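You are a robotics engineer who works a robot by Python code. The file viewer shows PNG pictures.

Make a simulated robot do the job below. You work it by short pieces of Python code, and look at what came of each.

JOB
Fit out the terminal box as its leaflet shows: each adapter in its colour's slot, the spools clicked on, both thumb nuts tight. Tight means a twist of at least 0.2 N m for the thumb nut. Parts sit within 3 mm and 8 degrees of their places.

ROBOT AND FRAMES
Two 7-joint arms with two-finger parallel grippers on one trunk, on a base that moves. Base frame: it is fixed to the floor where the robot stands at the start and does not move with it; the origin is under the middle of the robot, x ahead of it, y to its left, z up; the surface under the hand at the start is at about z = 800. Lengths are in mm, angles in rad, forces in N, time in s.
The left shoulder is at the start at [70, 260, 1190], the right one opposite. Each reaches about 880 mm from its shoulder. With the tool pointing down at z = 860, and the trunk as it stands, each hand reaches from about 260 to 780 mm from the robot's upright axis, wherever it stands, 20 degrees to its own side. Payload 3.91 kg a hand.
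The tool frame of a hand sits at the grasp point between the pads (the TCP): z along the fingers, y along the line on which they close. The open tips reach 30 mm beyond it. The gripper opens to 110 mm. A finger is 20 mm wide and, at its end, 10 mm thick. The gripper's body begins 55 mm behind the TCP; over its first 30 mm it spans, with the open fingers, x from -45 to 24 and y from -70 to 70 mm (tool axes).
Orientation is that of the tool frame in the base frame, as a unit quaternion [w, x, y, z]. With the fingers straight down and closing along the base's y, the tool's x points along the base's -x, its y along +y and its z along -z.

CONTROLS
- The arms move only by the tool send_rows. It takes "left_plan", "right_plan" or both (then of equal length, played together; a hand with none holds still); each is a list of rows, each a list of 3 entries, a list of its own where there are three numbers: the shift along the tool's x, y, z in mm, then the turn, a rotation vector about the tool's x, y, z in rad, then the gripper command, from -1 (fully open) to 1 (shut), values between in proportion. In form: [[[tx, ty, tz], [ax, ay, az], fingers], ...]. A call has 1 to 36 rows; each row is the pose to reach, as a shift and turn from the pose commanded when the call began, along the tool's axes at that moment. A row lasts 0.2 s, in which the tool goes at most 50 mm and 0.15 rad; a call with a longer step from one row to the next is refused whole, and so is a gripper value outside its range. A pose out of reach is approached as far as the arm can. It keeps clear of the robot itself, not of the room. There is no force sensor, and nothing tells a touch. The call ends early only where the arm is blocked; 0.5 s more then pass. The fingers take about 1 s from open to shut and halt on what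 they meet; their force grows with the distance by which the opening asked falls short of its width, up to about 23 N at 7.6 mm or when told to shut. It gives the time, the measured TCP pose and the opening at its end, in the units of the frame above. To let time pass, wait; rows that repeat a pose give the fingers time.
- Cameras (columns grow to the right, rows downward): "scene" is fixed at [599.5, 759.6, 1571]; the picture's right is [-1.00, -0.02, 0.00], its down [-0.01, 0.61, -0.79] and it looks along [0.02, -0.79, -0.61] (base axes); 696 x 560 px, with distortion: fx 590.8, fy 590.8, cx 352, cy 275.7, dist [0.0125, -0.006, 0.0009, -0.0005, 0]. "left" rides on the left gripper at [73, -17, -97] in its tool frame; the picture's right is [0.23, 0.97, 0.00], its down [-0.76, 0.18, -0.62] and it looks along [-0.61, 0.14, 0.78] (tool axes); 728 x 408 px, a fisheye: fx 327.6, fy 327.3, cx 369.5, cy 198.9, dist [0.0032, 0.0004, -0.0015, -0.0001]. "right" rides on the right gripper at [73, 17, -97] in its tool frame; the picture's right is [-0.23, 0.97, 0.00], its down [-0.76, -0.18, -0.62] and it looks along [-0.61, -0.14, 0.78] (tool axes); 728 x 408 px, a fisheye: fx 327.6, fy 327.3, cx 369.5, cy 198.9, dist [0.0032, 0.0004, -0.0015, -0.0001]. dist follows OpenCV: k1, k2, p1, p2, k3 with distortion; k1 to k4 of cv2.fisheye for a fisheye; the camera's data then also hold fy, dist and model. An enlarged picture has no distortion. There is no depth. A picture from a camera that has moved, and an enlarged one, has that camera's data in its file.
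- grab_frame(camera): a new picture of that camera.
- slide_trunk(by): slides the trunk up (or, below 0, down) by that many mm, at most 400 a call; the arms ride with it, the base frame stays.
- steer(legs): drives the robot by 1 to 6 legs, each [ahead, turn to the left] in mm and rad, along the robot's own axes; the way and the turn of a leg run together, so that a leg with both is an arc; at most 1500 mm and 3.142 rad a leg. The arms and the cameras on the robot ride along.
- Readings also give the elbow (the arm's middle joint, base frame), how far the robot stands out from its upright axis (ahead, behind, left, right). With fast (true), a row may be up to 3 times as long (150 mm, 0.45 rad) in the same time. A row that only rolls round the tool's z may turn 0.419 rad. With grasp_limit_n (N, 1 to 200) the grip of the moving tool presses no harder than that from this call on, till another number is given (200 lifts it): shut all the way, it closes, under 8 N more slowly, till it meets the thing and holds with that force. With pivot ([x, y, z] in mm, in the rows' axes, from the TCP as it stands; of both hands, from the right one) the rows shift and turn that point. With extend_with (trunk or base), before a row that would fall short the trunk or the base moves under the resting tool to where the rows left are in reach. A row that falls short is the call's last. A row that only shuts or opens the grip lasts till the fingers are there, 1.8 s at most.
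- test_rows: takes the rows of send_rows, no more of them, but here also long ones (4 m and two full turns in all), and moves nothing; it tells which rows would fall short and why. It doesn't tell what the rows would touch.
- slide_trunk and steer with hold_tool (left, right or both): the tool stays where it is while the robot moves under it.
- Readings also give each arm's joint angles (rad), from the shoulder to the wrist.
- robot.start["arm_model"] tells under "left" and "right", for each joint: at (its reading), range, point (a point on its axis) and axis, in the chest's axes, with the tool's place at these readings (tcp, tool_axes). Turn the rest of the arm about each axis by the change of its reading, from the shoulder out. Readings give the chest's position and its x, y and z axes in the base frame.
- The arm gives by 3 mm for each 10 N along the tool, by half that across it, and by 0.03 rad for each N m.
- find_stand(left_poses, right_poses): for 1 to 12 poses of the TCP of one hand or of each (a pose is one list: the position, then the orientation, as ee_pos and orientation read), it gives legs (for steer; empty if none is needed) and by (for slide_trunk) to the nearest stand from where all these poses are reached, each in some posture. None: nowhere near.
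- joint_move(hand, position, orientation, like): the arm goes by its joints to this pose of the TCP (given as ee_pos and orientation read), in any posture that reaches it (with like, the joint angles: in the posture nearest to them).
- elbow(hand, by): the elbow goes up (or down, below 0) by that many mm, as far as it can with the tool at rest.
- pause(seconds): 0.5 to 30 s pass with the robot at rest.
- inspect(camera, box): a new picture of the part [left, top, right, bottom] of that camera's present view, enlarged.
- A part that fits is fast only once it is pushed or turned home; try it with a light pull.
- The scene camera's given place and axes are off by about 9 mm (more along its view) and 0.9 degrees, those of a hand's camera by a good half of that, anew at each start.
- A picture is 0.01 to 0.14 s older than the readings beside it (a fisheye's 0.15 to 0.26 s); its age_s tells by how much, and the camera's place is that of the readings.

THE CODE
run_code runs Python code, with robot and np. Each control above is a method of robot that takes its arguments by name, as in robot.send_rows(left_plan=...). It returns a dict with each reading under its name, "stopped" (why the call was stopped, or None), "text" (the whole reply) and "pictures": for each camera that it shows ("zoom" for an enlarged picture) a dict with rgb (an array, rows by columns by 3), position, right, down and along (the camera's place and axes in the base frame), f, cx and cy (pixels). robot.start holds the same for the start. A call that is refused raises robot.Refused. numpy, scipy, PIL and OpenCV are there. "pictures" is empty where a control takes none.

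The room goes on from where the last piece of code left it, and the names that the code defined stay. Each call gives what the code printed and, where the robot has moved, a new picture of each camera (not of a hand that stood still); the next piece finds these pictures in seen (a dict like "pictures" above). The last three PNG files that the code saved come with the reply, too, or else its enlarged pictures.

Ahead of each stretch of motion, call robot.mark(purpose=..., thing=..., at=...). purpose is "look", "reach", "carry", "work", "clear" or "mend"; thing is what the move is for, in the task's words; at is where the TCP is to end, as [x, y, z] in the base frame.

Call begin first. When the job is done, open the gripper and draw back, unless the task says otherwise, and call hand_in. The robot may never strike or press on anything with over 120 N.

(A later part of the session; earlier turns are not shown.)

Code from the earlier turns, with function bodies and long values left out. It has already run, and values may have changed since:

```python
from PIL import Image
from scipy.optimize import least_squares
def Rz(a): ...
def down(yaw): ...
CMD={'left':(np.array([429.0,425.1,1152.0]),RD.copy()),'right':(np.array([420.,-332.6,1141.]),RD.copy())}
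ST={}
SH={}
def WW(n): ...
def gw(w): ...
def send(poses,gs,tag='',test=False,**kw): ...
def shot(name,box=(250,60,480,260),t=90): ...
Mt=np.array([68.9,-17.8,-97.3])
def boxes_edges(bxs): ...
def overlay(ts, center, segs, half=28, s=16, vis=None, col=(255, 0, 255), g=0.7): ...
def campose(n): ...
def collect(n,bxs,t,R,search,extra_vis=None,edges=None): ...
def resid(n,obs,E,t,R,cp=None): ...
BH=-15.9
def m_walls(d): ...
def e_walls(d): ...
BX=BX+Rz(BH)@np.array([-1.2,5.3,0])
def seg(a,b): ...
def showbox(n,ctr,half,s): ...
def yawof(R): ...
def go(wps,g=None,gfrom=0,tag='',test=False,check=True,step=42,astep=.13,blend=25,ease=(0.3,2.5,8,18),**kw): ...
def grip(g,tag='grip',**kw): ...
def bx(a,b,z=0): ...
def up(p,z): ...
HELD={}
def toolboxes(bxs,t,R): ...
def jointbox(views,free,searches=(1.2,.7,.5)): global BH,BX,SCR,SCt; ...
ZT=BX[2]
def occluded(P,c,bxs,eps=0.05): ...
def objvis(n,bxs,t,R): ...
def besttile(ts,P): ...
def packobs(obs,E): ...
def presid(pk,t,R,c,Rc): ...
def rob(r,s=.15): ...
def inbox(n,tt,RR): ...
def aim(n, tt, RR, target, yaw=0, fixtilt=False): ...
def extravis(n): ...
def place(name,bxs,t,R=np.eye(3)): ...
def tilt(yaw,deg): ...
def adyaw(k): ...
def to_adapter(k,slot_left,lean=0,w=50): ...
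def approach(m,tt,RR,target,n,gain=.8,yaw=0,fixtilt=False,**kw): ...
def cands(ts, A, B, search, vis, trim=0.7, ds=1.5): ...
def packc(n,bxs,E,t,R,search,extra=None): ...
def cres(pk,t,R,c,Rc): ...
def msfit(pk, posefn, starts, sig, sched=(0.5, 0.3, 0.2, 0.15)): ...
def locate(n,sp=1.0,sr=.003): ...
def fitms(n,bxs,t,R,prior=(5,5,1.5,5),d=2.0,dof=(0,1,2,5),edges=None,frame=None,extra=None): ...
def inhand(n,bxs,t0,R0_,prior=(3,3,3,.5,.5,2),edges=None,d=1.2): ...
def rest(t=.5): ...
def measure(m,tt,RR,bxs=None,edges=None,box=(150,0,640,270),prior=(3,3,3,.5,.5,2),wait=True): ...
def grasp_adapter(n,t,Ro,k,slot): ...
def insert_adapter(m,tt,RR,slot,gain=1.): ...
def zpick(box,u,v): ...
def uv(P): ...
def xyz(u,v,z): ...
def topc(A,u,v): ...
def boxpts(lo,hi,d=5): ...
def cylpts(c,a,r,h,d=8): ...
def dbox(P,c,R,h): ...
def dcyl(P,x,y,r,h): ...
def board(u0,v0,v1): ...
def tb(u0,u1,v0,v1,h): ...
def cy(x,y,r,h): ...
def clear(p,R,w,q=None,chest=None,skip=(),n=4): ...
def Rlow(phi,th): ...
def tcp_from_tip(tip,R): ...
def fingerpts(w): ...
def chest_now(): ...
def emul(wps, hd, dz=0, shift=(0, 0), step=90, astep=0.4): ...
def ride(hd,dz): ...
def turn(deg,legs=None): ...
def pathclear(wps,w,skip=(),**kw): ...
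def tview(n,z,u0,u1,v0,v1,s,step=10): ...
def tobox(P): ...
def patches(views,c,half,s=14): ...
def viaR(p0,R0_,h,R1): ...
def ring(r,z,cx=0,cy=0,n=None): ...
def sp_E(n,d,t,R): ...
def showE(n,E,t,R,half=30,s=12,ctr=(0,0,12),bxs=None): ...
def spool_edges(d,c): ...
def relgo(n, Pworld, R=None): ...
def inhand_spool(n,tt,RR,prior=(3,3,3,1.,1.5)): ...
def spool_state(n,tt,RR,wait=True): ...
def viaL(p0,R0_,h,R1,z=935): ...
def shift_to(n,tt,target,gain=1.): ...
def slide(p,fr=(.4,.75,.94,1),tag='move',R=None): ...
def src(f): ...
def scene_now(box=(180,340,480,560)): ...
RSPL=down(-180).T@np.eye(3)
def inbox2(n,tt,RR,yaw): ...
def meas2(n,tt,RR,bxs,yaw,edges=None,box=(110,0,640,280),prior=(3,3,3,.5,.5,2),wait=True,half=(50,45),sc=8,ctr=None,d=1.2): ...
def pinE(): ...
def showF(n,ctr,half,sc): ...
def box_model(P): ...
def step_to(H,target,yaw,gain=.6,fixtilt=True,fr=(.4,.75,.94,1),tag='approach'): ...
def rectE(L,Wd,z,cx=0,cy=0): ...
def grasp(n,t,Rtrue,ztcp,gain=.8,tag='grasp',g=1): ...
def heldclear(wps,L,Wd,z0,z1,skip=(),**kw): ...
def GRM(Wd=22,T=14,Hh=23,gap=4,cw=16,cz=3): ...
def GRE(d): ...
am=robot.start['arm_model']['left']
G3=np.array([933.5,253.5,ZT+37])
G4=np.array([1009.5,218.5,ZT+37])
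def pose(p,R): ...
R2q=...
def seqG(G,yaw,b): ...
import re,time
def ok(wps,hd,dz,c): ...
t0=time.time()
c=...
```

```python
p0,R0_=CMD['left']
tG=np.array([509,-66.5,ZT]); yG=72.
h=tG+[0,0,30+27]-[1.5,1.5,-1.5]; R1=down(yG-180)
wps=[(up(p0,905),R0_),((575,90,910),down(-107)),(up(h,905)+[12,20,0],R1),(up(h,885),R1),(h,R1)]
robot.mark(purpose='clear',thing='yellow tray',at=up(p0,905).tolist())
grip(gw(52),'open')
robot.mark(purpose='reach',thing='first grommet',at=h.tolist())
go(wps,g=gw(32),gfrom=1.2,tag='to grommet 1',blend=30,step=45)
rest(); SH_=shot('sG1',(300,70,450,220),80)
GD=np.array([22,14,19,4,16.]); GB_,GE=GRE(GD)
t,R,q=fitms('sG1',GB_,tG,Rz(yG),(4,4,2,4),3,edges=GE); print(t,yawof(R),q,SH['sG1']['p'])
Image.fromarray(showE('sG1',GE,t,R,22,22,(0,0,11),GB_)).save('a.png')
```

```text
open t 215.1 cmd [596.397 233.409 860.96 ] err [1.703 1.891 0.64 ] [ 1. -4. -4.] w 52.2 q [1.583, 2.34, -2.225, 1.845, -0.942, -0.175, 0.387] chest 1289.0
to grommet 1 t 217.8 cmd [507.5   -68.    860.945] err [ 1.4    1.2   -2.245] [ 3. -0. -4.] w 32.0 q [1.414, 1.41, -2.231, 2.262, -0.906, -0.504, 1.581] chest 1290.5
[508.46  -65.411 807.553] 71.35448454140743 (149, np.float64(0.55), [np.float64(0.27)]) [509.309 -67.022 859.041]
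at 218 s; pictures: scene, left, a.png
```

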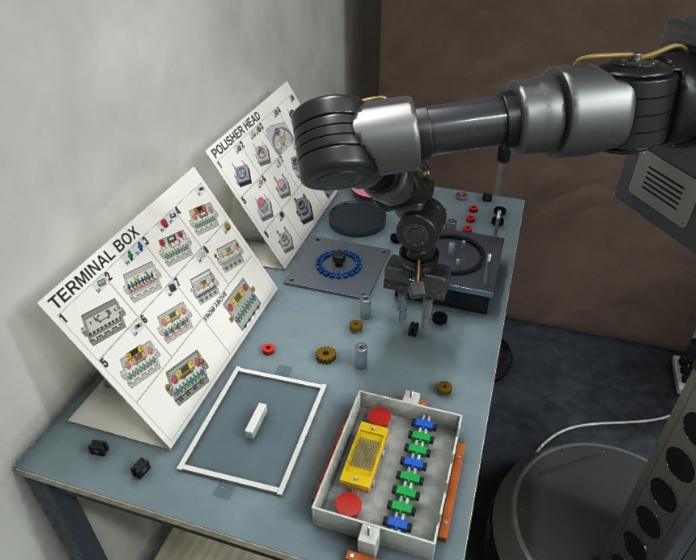

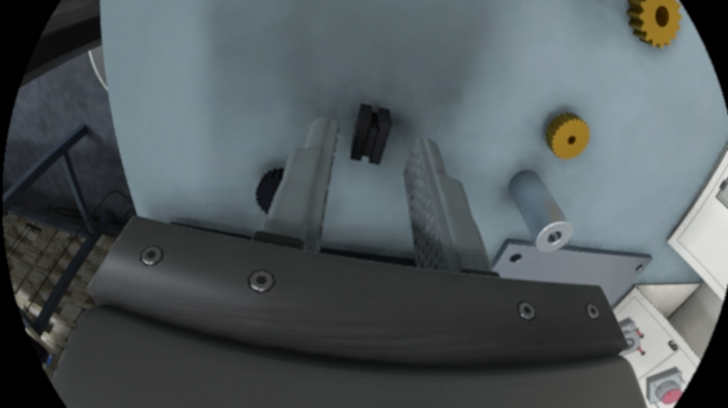

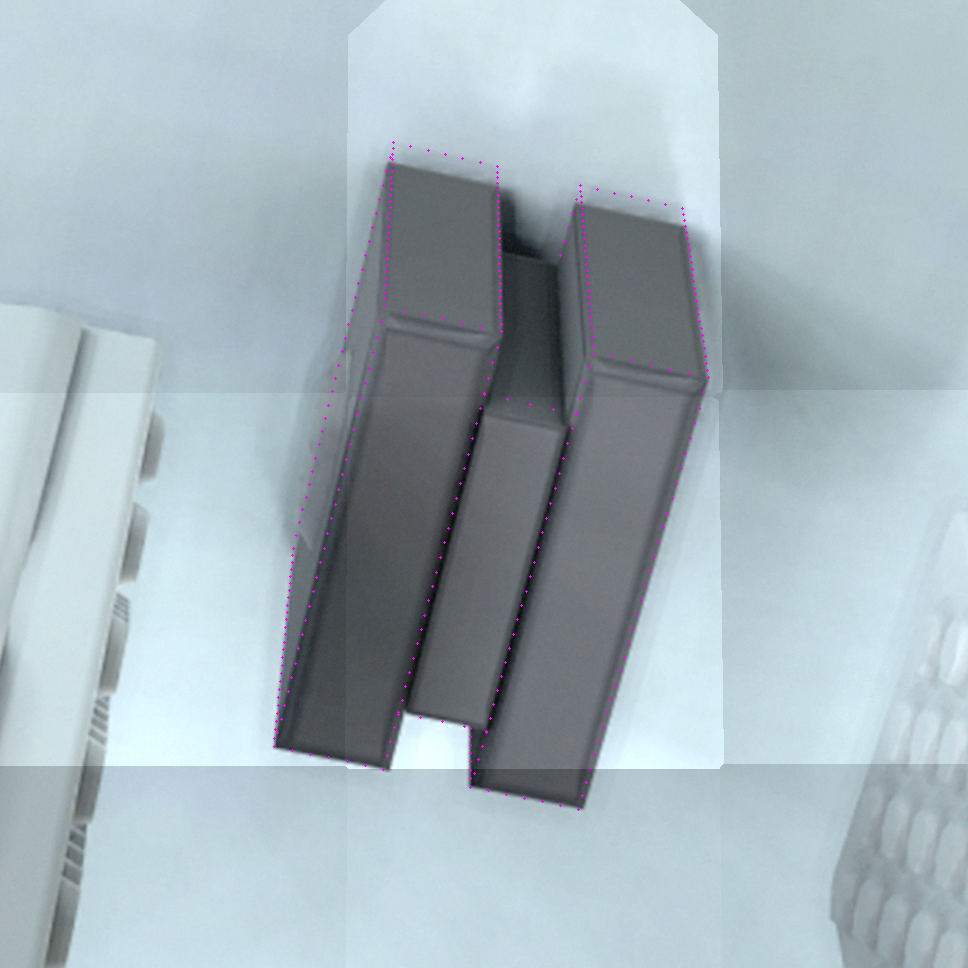

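```python
def GRE(d):
    Wd,T,Hh,gap,cw,cz=d; B=GRM(Wd,T,Hh,gap,cw,cz)
    E=boxes_edges(B[:2])
    E+=[seg([s_*cw/2,-gap/2,z],[s_*cw/2,gap/2,z]) for s_ in(1,-1) for z in(Hh,cz)]
    return B,E
SH['sG1']['p']=SH['sG1']['p0']+[0,0,1.3]
GD=np.array([22.5,14.4,18.5,4,16.,0.5]); PS=[]
views=[('sG1',(508,-68.5),71.4),('sSg',(507.5,-69.3),71.4),('sB2',(290.7,-579),-5),('sB3',(291,-579),-5)]
for n,c,y in views:
    B,E=GRE(GD); t=np.array([*c,ZT]); R=Rz(y); q=None
    for d in(2.5,1): t,R,q=fitms(n,B,t,R,(3,3,5),d,(0,1,5),E,np.eye(3))
    PS.append((t,R)); print(n,t,yawof(R),q)
for it,srch in enumerate((1.0,.7,.5,.4)):
    B,E=GRE(GD); OBS=[collect(n,B,t,R,srch,edges=E) for (n,_,_),(t,R) in zip(views,PS)]
    def f(x):
        _,E_=GRE(x[:6]); out=[(x[:6]-GD)*.05]
        for i,((n,_,_),(t,R)) in enumerate(zip(views,PS)):
            v=x[6+4*i:10+4*i]; out.append(resid(n,OBS[i],E_,t+v[:3],Rz(v[3])@R)); out.append([(t[2]+v[2]-ZT)*.4])
        return np.concatenate(out)
    x=least_squares(f,np.r_[GD,np.zeros(4*len(views))],loss='cauchy',f_scale=.15).x; GD=x[:6]
    PS=[(t+x[6+4*i:9+4*i],Rz(x[9+4*i])@R) for i,(t,R) in enumerate(PS)]; print(GD)
for (n,_,_),(t,R) in zip(views,PS): print(n,t,round(yawof(R),1))
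GB_,GE=GRE(GD)
ims=[showE(n,GE,t,R,19,18,(0,0,10),GB_) for (n,_,_),(t,R) in zip(views,PS)]
Image.fromarray(np.vstack([np.hstack(ims[:2]),np.hstack(ims[2:])])).save('a.png')
```

```text
sG1 [508.123 -69.281 802.445] 70.52994341338683 (156, np.float64(0.47), [])
sSg [507.853 -70.185 802.445] 73.85420098313354 (155, np.float64(0.4), [])
sB2 [ 290.699 -578.751  802.445] -5.129395369039555 (113, np.float64(0.59), [])
sB3 [ 290.455 -578.99   802.445] -5.045254332278864 (138, np.float64(0.51), [])
[22.93  14.902 18.659  3.803 15.365 -0.708]
[22.901 14.916 18.673  3.746 15.356 -0.537]
[22.772 14.866 18.692  3.717 15.143 -0.517]
[22.706 14.833 18.707  3.718 15.056 -0.515]
sG1 [508.188 -68.602 803.528] 71.9
sSg [509.889 -67.177 805.084] 71.8
sB2 [ 290.456 -578.671  802.276] -6.1
sB3 [ 290.311 -578.772  802.536] -6.0
at 218 s; pictures: a.png
```

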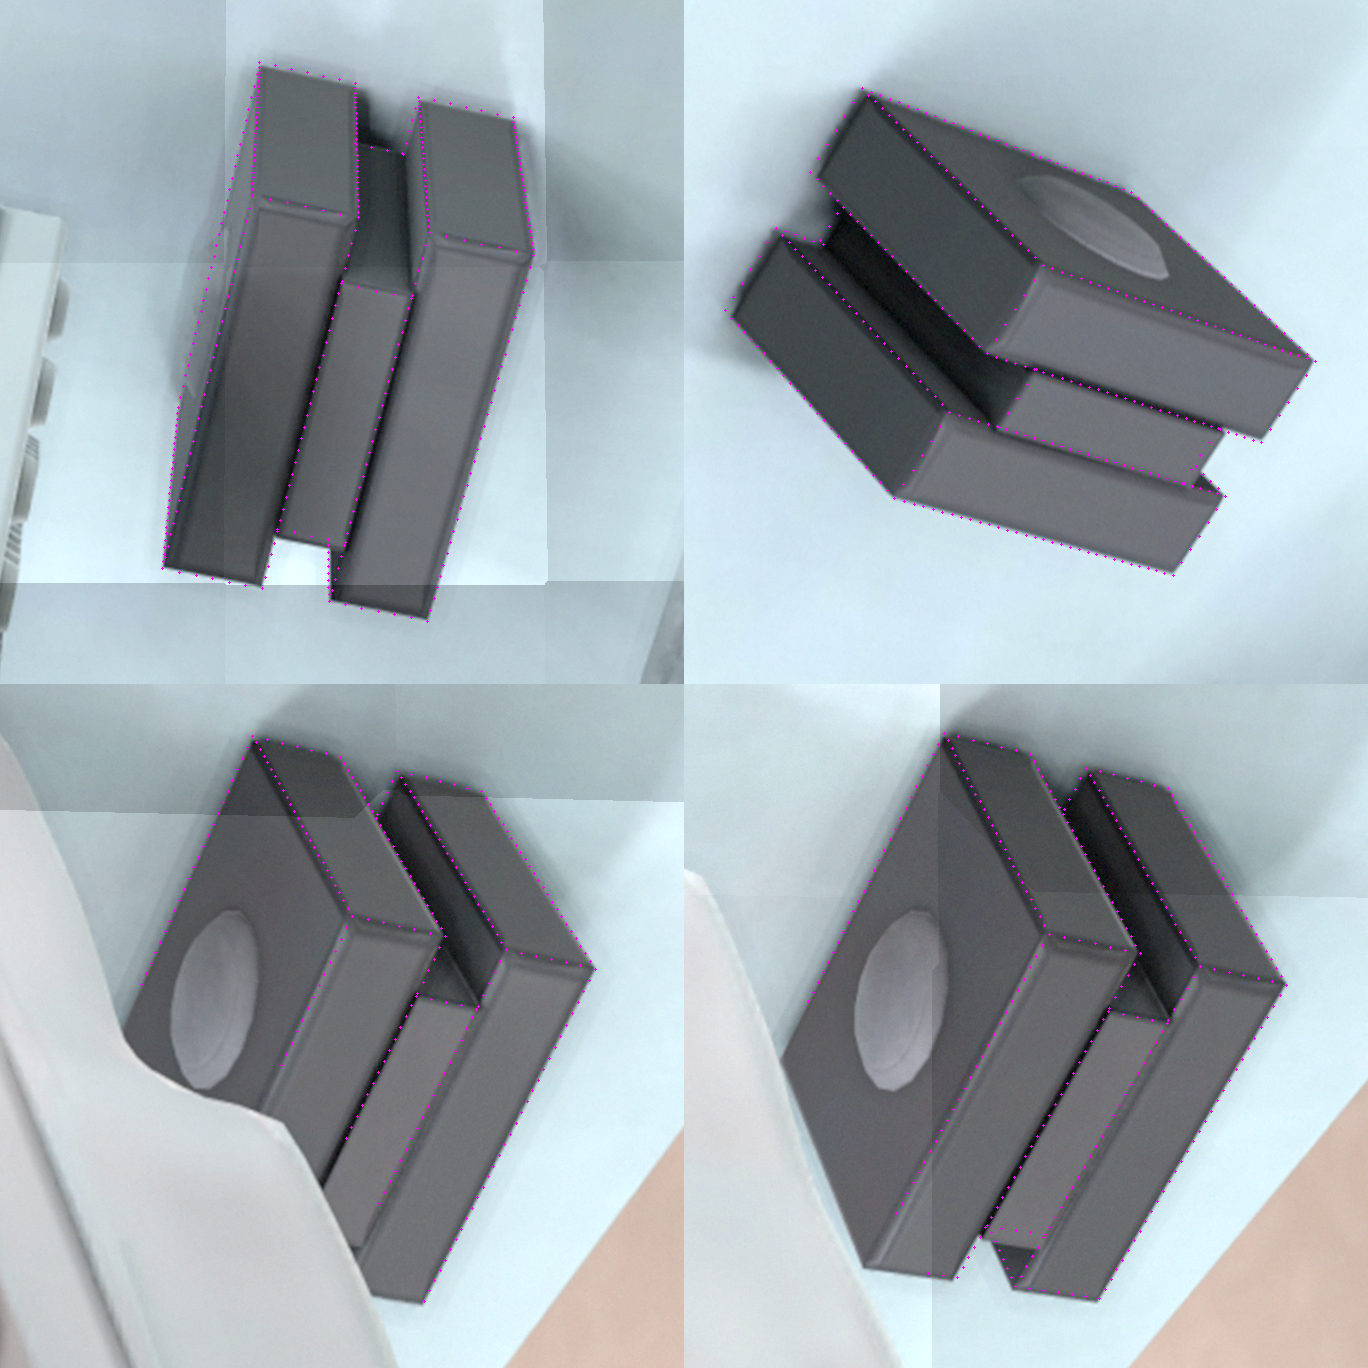

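```python
t,R=PS[0]
robot.mark(purpose='reach',thing='first grommet',at=(t+[0,0,36]).tolist())
grasp('sG1',t,down(yawof(R)-180),36.0,.8,'grasp grommet')
shot('gG1',(320,90,430,220),70)
GD=np.array([22.7,14.85,18.5,3.8,15.6,0.01]); GB_,GE=GRE(GD)
tt,RR=inhand('gG1',GB_,[0,0,36.],RSPL,prior=(3,3,3,.5,.5,2),d=2,edges=GE)
s=SH['gG1']; Image.fromarray(showE('gG1',GE,s['p']+s['R']@tt,s['R']@RR,19,26,(0,0,10),GB_)).save('a.png')
```

```text
shift [ -1.121  -1.58  -20.813] [-0.236  0.076  0.058]
grasp grommet t 219.8 cmd [506.603 -69.264 840.132] err [ 0.197  1.364 -1.932] [ 3.  0. -3.] w 13.8 q [1.255, 1.381, -2.138, 2.208, -0.829, -0.529, 1.531] chest 1292.5
inhand gG1 [ 1.129 -0.023 35.859] [ 0.079 -0.01  -0.044] (106, np.float64(0.64), [np.float64(0.32)])
at 220 s; pictures: scene, left, a.png
```

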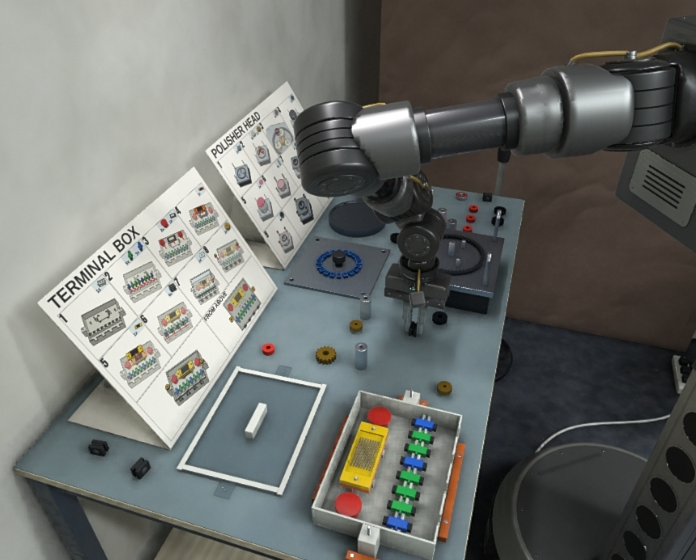

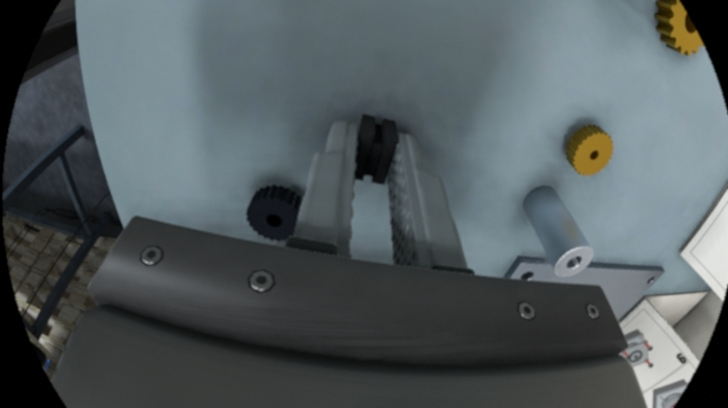

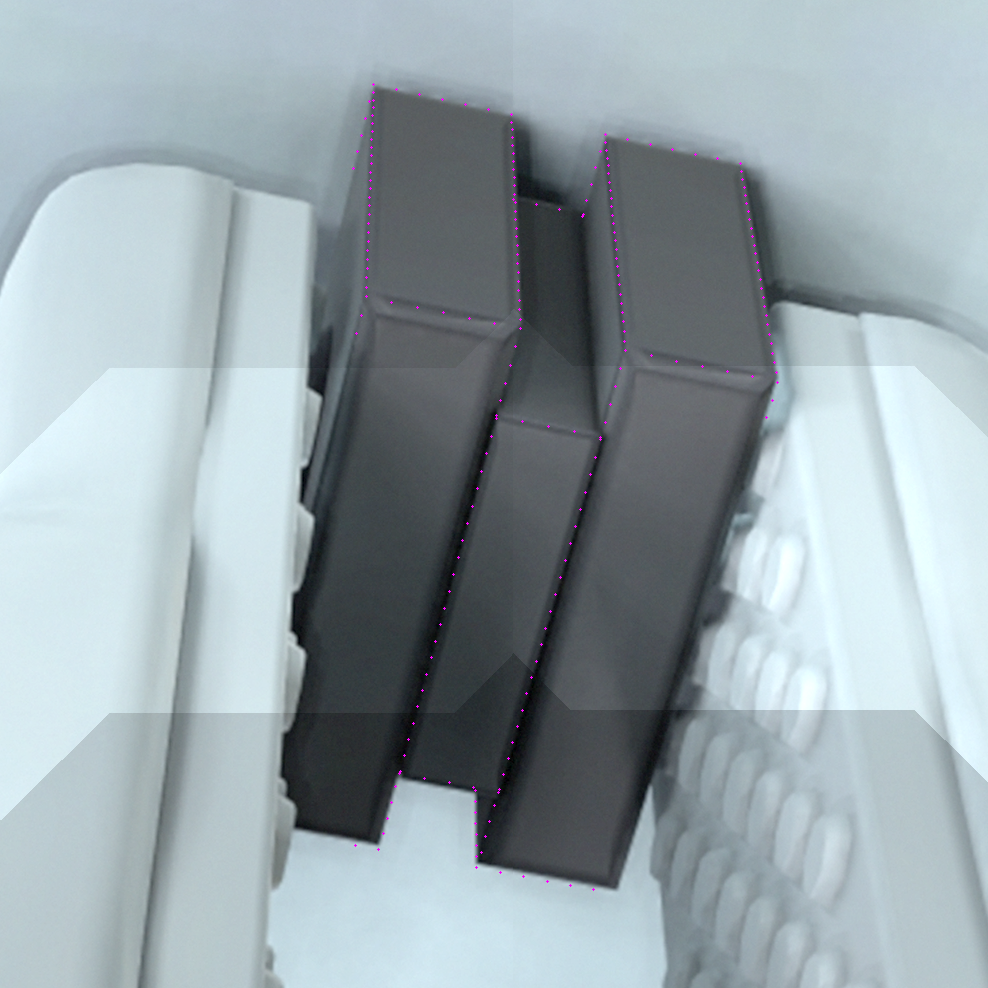

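```python
s=SH['gG1']
views=[v[0] for v in views] if isinstance(views[0],tuple) else views
views=views+['gG1']; PS=PS+[(s['p']+s['R']@tt,s['R']@RR)]
for it,srch in enumerate((.7,.5,.4)):
    B,E=GRE(GD); OBS=[collect(n,B,t,R,srch,edges=E) for n,(t,R) in zip(views,PS)]
    def f(x):
        _,E_=GRE(np.r_[x[:5],0.01]); out=[(x[:5]-GD[:5])*.05,[(x[1]-14.75)*30]]
        for i,(n,(t,R)) in enumerate(zip(views,PS)):
            v=x[5+4*i:9+4*i]; out.append(resid(n,OBS[i],E_,t+v[:3],Rz(v[3])@R)); out.append([(t[2]+v[2]-ZT)*.1])
        return np.concatenate(out)
    x=least_squares(f,np.r_[GD[:5],np.zeros(4*len(views))],loss='soft_l1',f_scale=.1).x; GD=np.r_[x[:5],0.01]
    PS=[(t+x[5+4*i:8+4*i],Rz(x[8+4*i])@R) for i,(t,R) in enumerate(PS)]; print(GD)
for n,(t,R) in zip(views,PS): print(n,t,round(yawof(R),1))
GB_,GE=GRE(GD)
tt,RR=inhand('gG1',GB_,s['R'].T@(PS[-1][0]-s['p']),RSPL,prior=(3,3,3,.3,.5,.5),d=.8,edges=GE)
Image.fromarray(showE('gG1',GE,s['p']+s['R']@tt,s['R']@RR,19,26,(0,0,10),GB_)).save('a.png')
```

```text
[22.563 14.75  18.568  3.701 15.449  0.01 ]
[22.547 14.75  18.605  3.681 15.487  0.01 ]
[22.55  14.75  18.607  3.682 15.371  0.01 ]
sG1 [508.21  -68.173 804.576] 71.9
sSg [510.435 -66.451 805.965] 71.8
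sB2 [ 290.915 -578.305  803.04 ] -6.0
sB3 [ 290.978 -578.158  803.596] -6.1
gG1 [506.941 -66.055 804.128] 72.0
inhand gG1 [ 1.795 -0.206 34.441] [-0.059 -0.122 -0.091] (108, np.float64(0.75), [])
at 220 s; pictures: a.png
```

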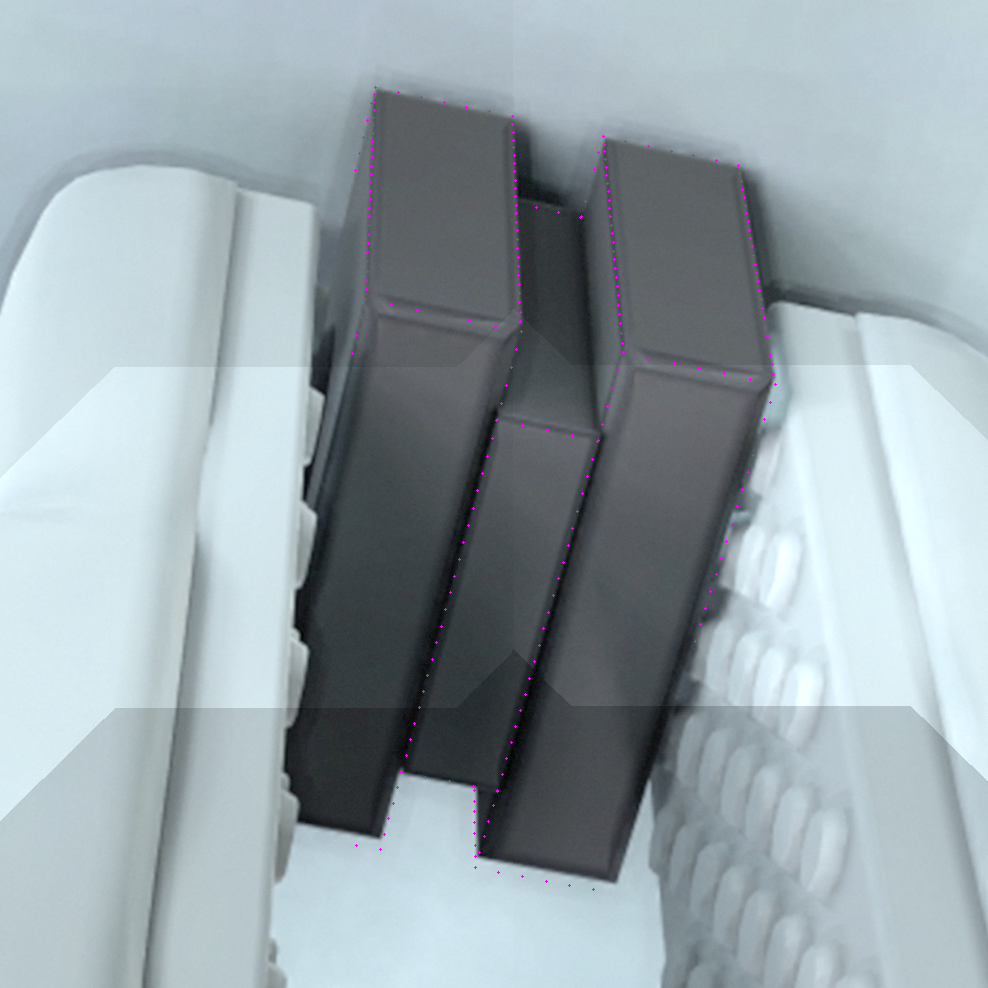

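```python
GD=np.array([22.25,14.85,18.5,3.72,15.6,0.01]); GB_,GE=GRE(GD)
def inhandG(n,tt,RR,d=1.0):
    tt,RR=inhand(n,GB_,tt,RR,prior=(2,2,2,.3,.7,.5),d=d,edges=GE)
    # the depth along the line of sight is fixed by the grommet lying midway between the pads
    v=tt+RR@[0,0,9]-Mt; k=(-0.08-(tt+RR@[0,0,9])[1])/v[1]; t2=tt+.5*k*v; print('depth by y',k*v,'->',t2); return t2,RR
tt,RR=inhandG('gG1',np.array([1.3,-.08,35.5]),RSPL)
Image.fromarray(showE('gG1',GE,s['p']+s['R']@tt,s['R']@RR,19,26,(0,0,10),GB_)).save('b.png')
p0,R0_=CMD['left']; R1=down(BH-90)
h=bx(-83.5,-75,45.5)-R1@tt-[1.5,1.8,0]
wps=[(up(p0,880),R0_),(up(p0,908)+[0,15,0],R0_),((505,90,912),R1),(up(h,908)+[4,-12,0],R1),(h,R1)]
pathclear(wps,14,skip=('grom',),blend=25,step=45); heldclear(wps,23,15,17,36,skip=('grom',),blend=25)
robot.mark(purpose='carry',thing='first grommet',at=h.tolist())
go(wps,tag='to notch',blend=25,step=45)
def measG(n,tt,RR,b,wait=True,refit=True):
    if wait: rest()
    shot(n,(230,0,680,280),100)
    if refit: tt,RR=inhandG(n,tt,RR,.6)
    else: HELD[n]=toolboxes(GB_,tt,RR)
    locate(n); p,w=inbox2(n,tt,RR,90); print('in box',p,'deg',w)
    s=SH[n]; t=s['p']+s['R']@tt; R=s['R']@RR
    Image.fromarray(np.hstack([showE(n,GE,t,R,(22,30),16,(0,0,6),GB_),showbox(n,(-83.5,b+5,38),(26,30),16)])).save('a.png')
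    return n,tt,RR
H=measG('pG1',tt,RR,-75)
```

```text
inhand gG1 [ 1.722 -0.126 34.983] [-0.005  0.639 -0.018] (104, np.float64(0.8), [])
depth by y [-0.176  0.046  0.323] -> [ 1.634 -0.102 35.144]
12 rows; least clearances [('box', 9.6), ('studR', 22.8), ('table', 27.9), ('st2', 55.7), ('nut1', 66.0)] end q [ 1.463  2.441 -2.4    2.337 -0.786 -0.502  0.586]
held [('box', 3.6), ('studR', 17.5), ('nut1', 61.1), ('pbase', 70.0), ('sp1', 81.0), ('sp2', 83.4)]
to notch t 222.4 cmd [454.367 193.305 883.089] err [ 1.133  2.695 -0.689] [ 4.  1. -2.] w 13.8 q [1.429, 2.414, -2.412, 2.332, -0.74, -0.497, 0.585] chest 1292.1
inhand pG1 [ 1.514 -0.362 35.182] [-0.045  0.164  0.213] (116, np.float64(0.73), [])
depth by y [-1.122  0.29   2.054] -> [ 0.953 -0.217 36.208]
locate pG1 vs reading [ 0.436 -0.922  0.136] [-2.459 -1.112  3.267] vs cmd [1.478 1.2   0.305] [2.791 1.468 1.358] n 218 score 0.74 [np.float64(0.55)]
in box [-83.553 -76.182  44.743] deg [ 0.934  0.074 -0.118]
at 223 s; pictures: scene, left, b.png, a.png
```

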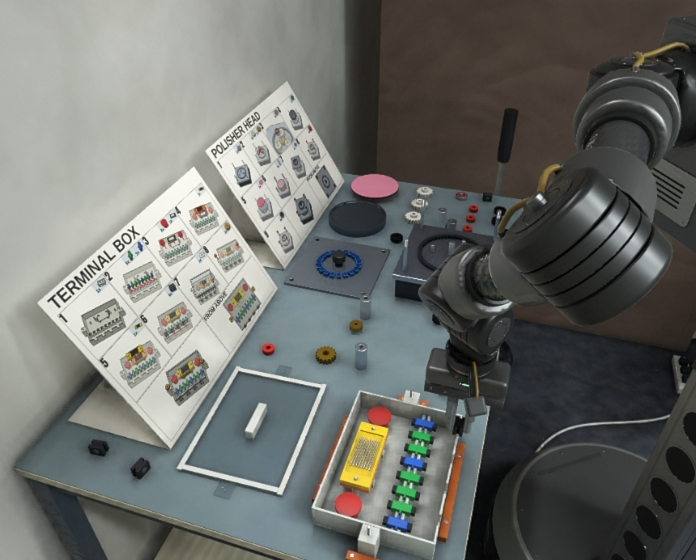

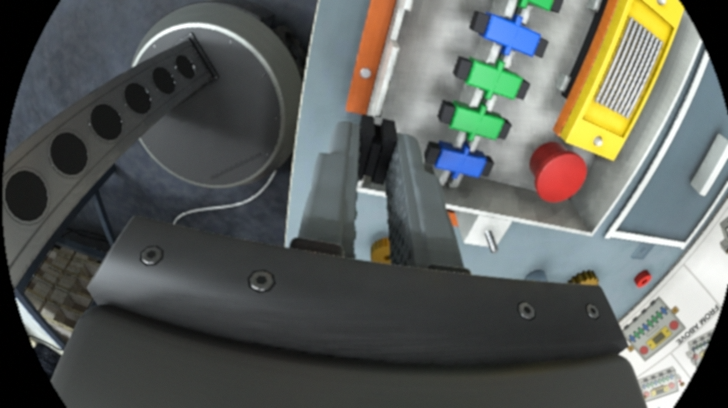

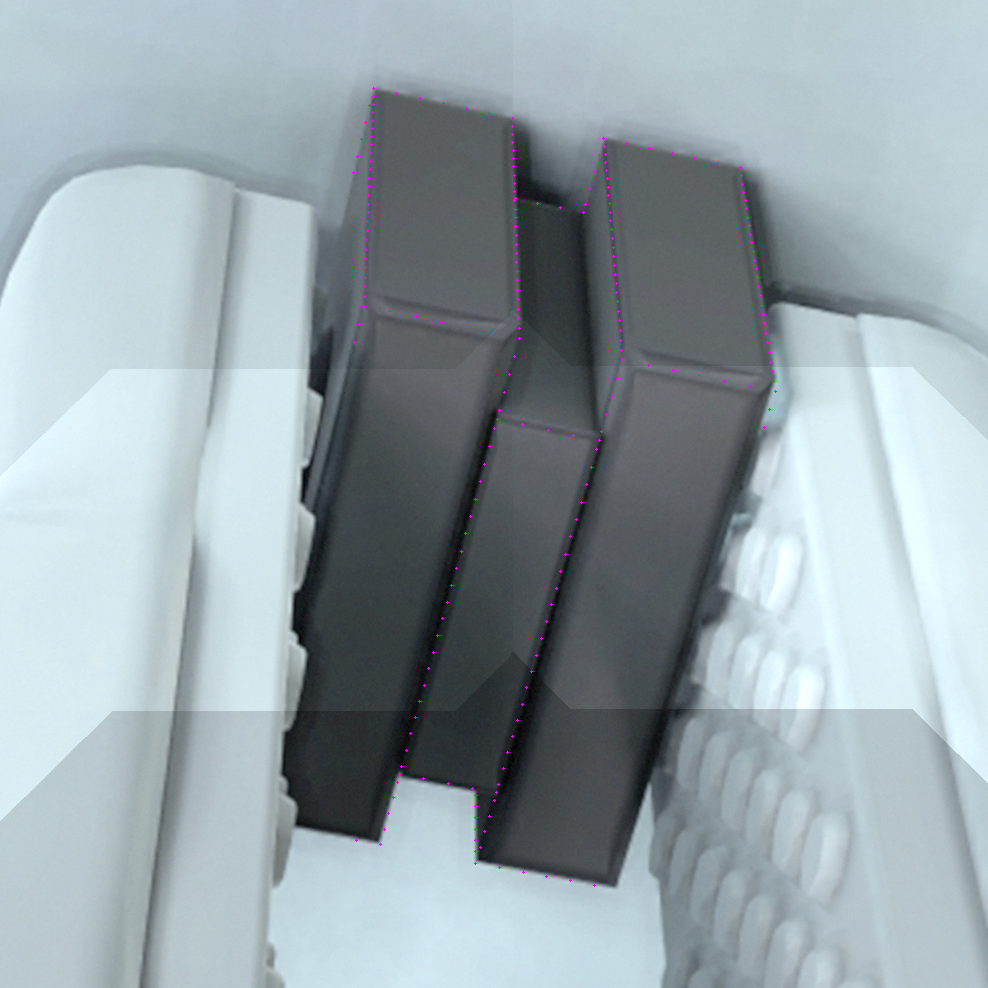

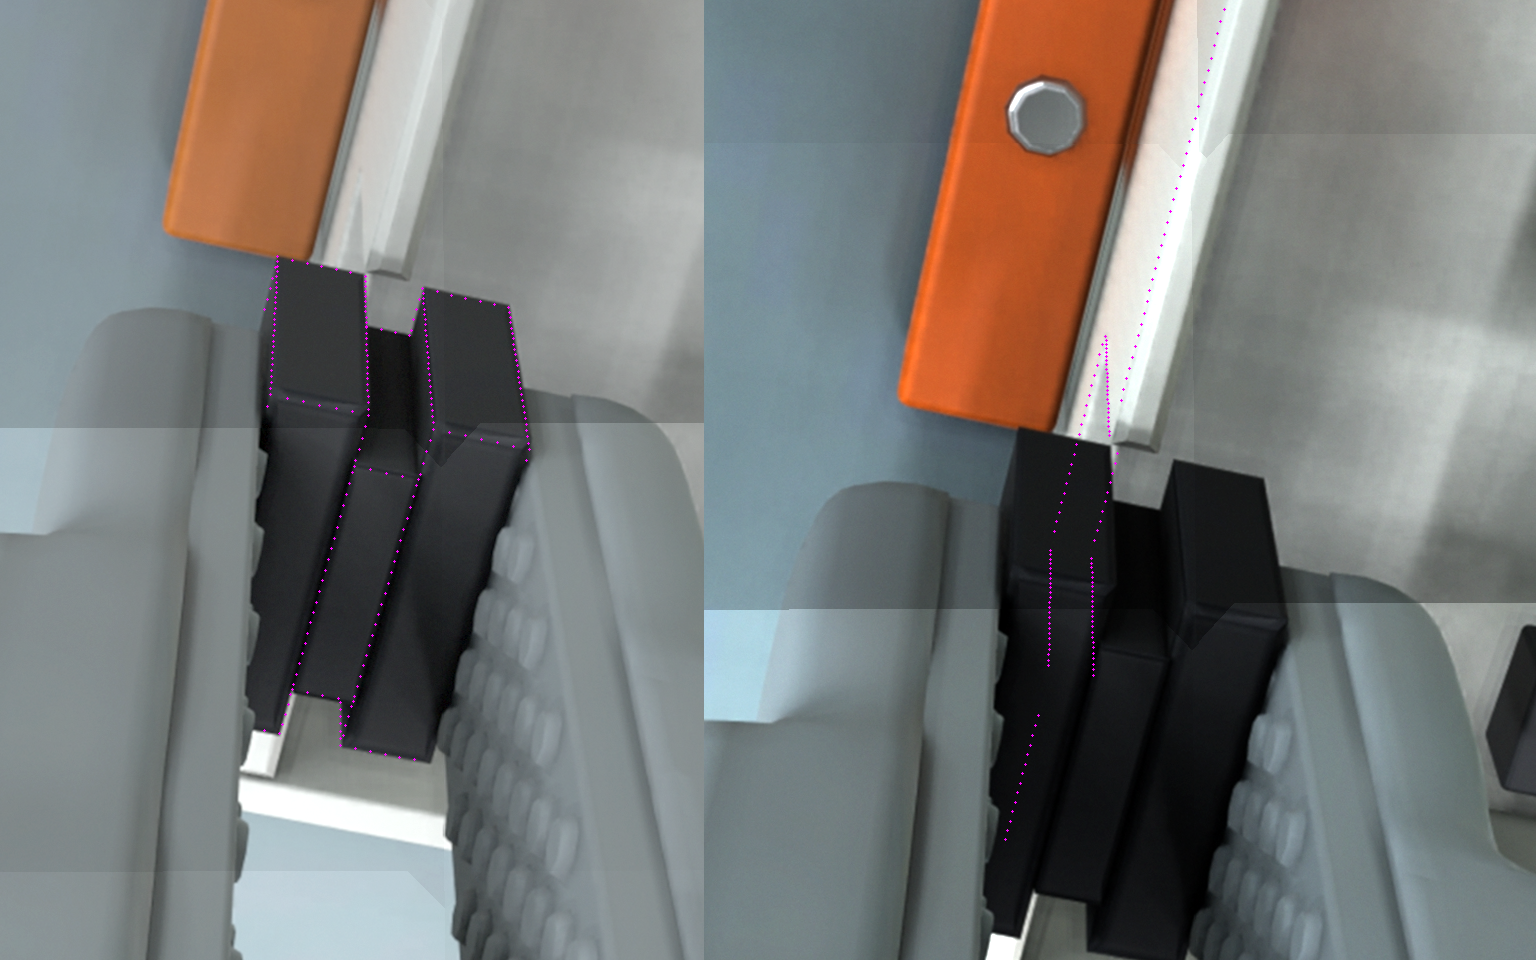

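```python
def inhandG(n,tt,RR,d=1.0):
    t2,R2=inhand(n,GB_,tt,RR,prior=(1.,1.,.5,.3,.4,.5),d=d,edges=GE); return t2,R2
H=('pG1',np.array([1.514,-.362,35.18]),H[2]); print(inbox2(*H,90))
def wallE(z=40.3):
    E=[]
    for b0,b1 in[(-107,-83.25),(-66.75,-33.25),(-16.75,16.75),(33.25,66.75),(83.25,107)]:
        E+=rectE(3,b1-b0,z,-83.5,(b0+b1)/2)
    return E
def showW(n,ctr,half,sc,g=2.5):
    R=Rz(BH); return overlay(WW(n),bx(*ctr),[(BX+R@a,BX+R@b) for a,b in wallE()],half,sc,None,g=g)
Image.fromarray(np.hstack([showW('pG1',(-83.5,-55,40),(14,22),24),showW('h7',(-83.5,-58,40),(14,22),24,1.5),showW('scene',(-83.5,-70,40),(14,22),24,1.5)])).save('a.png')
```

```text
(array([-83.697, -75.623,  45.773]), array([ 0.934,  0.074, -0.118]))
at 223 s; pictures: none, as the robot has not moved
```

```python
im=np.hstack([showW('pG1',(-83.5,-55,40),(14,22),24),showW('scene',(-83.5,-70,40),(14,22),24,1.5)]); print(im.shape)
Image.fromarray(im).save('c.png')
```

```text
(1056, 1344, 3)
at 223 s; pictures: c.png
```

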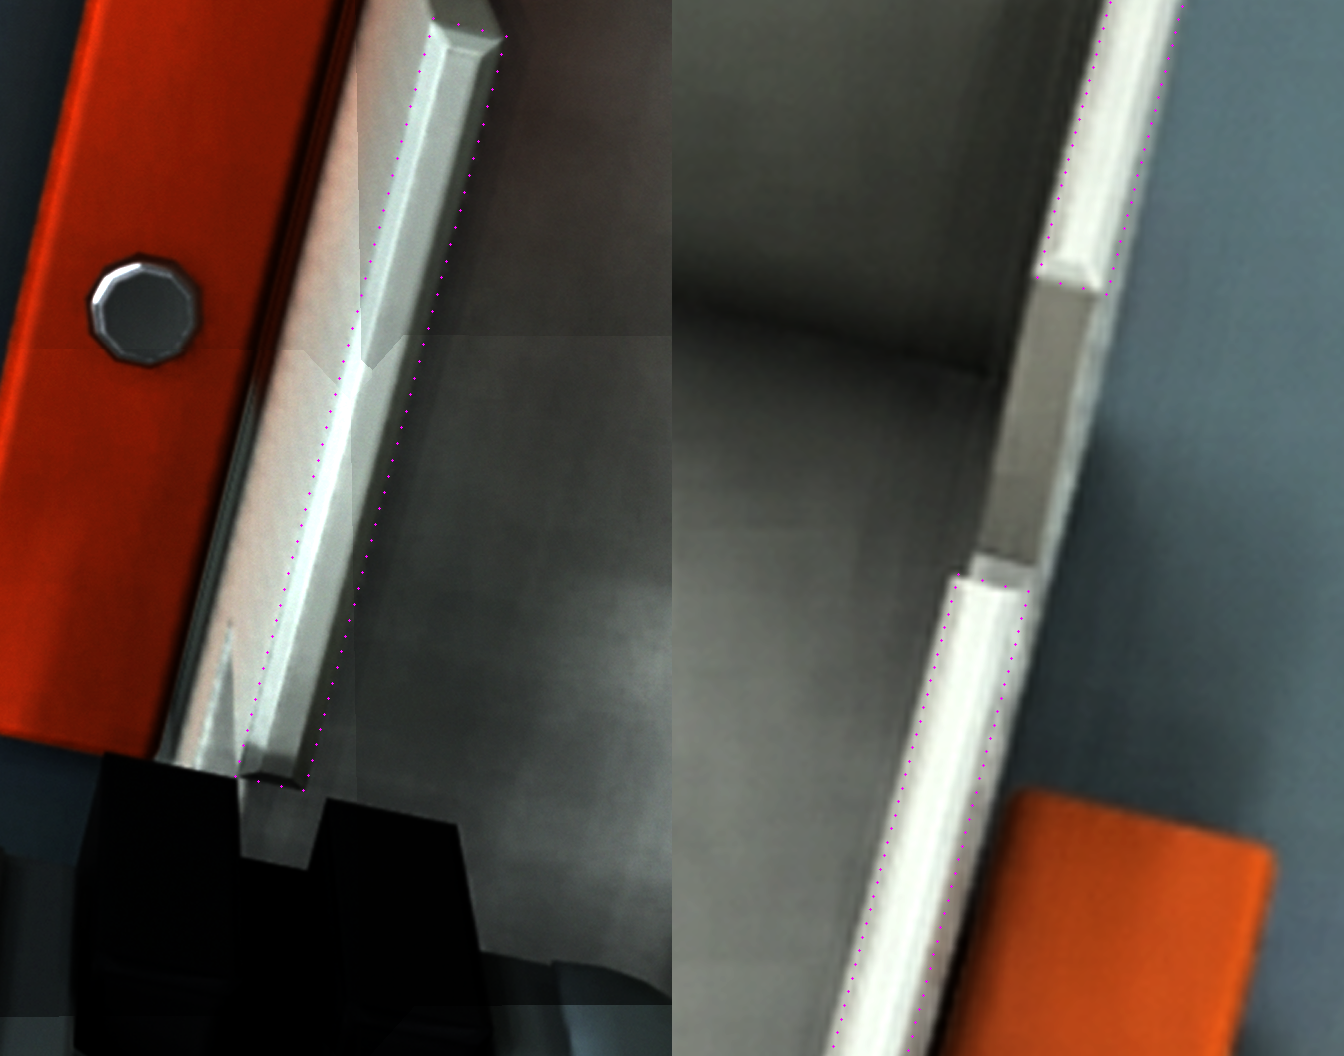

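```python
H=('pG1',H[1],RSPL.copy())
robot.mark(purpose='carry',thing='first grommet',at=(bx(-83.5,-75,42.4)+[0,0,35]).tolist())
step_to(H,(-83.5,-75,42.4),90,.6,fixtilt=False,fr=(.5,.9,1))
H=measG('pG2',H[1],H[2],-75)
```

```text
move [ 0.356  0.547 -3.373] [ 0.     0.    -0.078]
approach t 223.7 cmd [454.581 193.633 879.715] err [ 0.919  1.467 -0.215] [ 5.  4. -1.] w 13.8 q [1.44, 2.414, -2.423, 2.325, -0.737, -0.501, 0.578] chest 1292.2
inhand pG2 [ 1.474 -0.383 35.114] [-0.067 -0.024  0.251] (116, np.float64(0.74), [])
locate pG2 vs reading [-0.154 -0.294  0.014] [-2.407 -0.941  2.347] vs cmd [1.081 0.858 0.748] [3.041 0.95  2.436] n 234 score 0.74 [np.float64(0.56)]
in box [-83.875 -75.713  42.91 ] deg [ 0.129  0.033 -0.189]
at 224 s; pictures: scene, left, a.png
```

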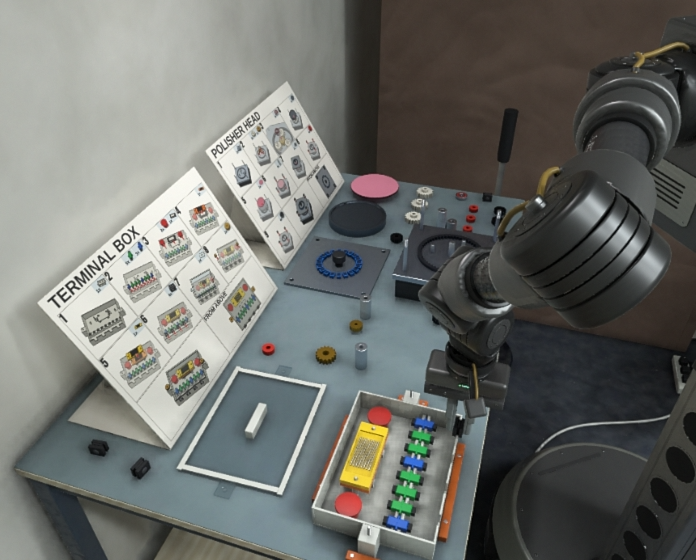

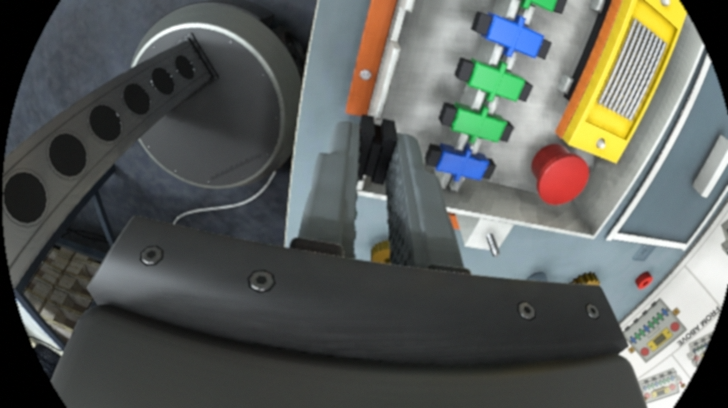

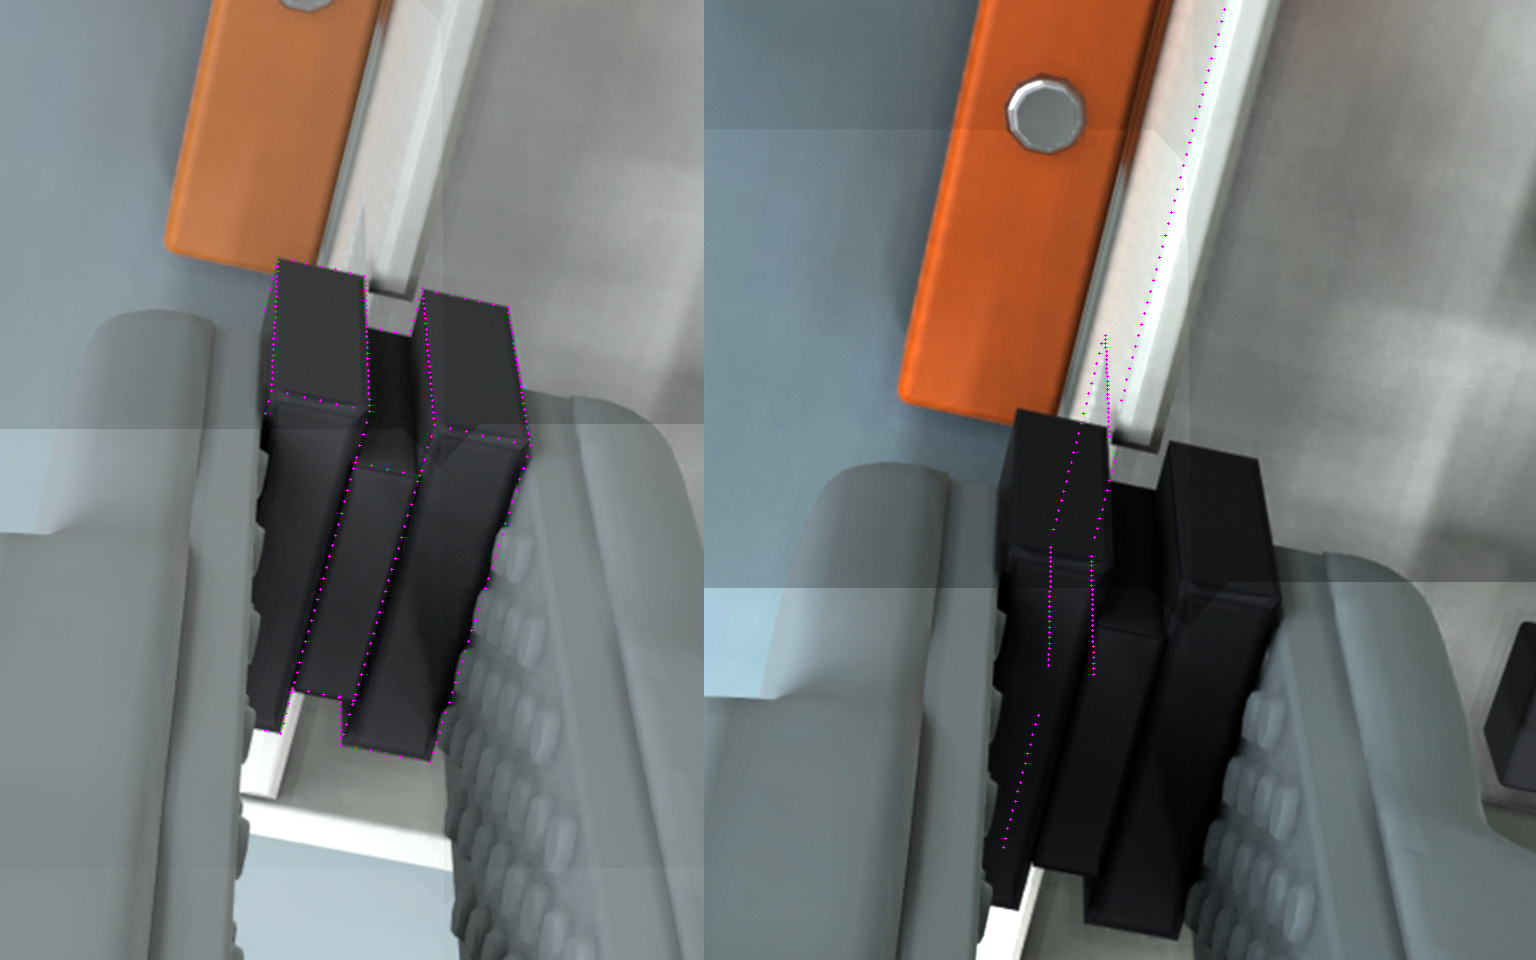

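```python
robot.mark(purpose='carry',thing='first grommet into its notch',at=(bx(-83.5,-75,21)+[0,0,35]).tolist())
def insertG(H,b,name):
    e0=np.mean([ST['left_ee_pos'][2],SH[H[0]]['p0'][2]])-CMD['left'][0][2]
    step_to(H,(-83.5,b,36.5),90,1.,fixtilt=False,fr=(.03,.25,.6,1),tag='start')
    e1=ST['left_ee_pos'][2]-CMD['left'][0][2]; print('z lag',e1-e0)
    if e1-e0>1.8: print('caught?'); return measG(name,H[1],H[2],b)
    p0,R0_=CMD['left']
    send([(p0-[0,0,z],R0_) for z in(4,10,14,16,16.7)],[1]*5,'insert')
    return measG(name,H[1],H[2],b)
H=insertG(H,-75,'pG3')
```

```text
move [ 0.559  0.585 -6.41 ] [0.    0.    0.189]
start t 225.3 cmd [455.14  194.218 873.306] err [0.86  0.882 4.794] [ 3.  2. -6.] w 13.8 q [1.443, 2.416, -2.428, 2.314, -0.733, -0.496, 0.567] chest 1293.6
z lag 4.584968006578265
caught?
inhand pG3 [ 1.5   -0.381 35.07 ] [-0.061  0.01   0.037] (116, np.float64(0.7), [])
locate pG3 vs reading [-1.357 -0.703  0.444] [-2.646 -1.045  1.925] vs cmd [1.414 1.441 0.658] [ 2.304  1.81  -1.495] n 246 score 0.71 [np.float64(0.55)]
in box [-83.351 -74.354  36.453] deg [ 0.086  0.008 -0.262]
at 226 s; pictures: scene, left, a.png
```

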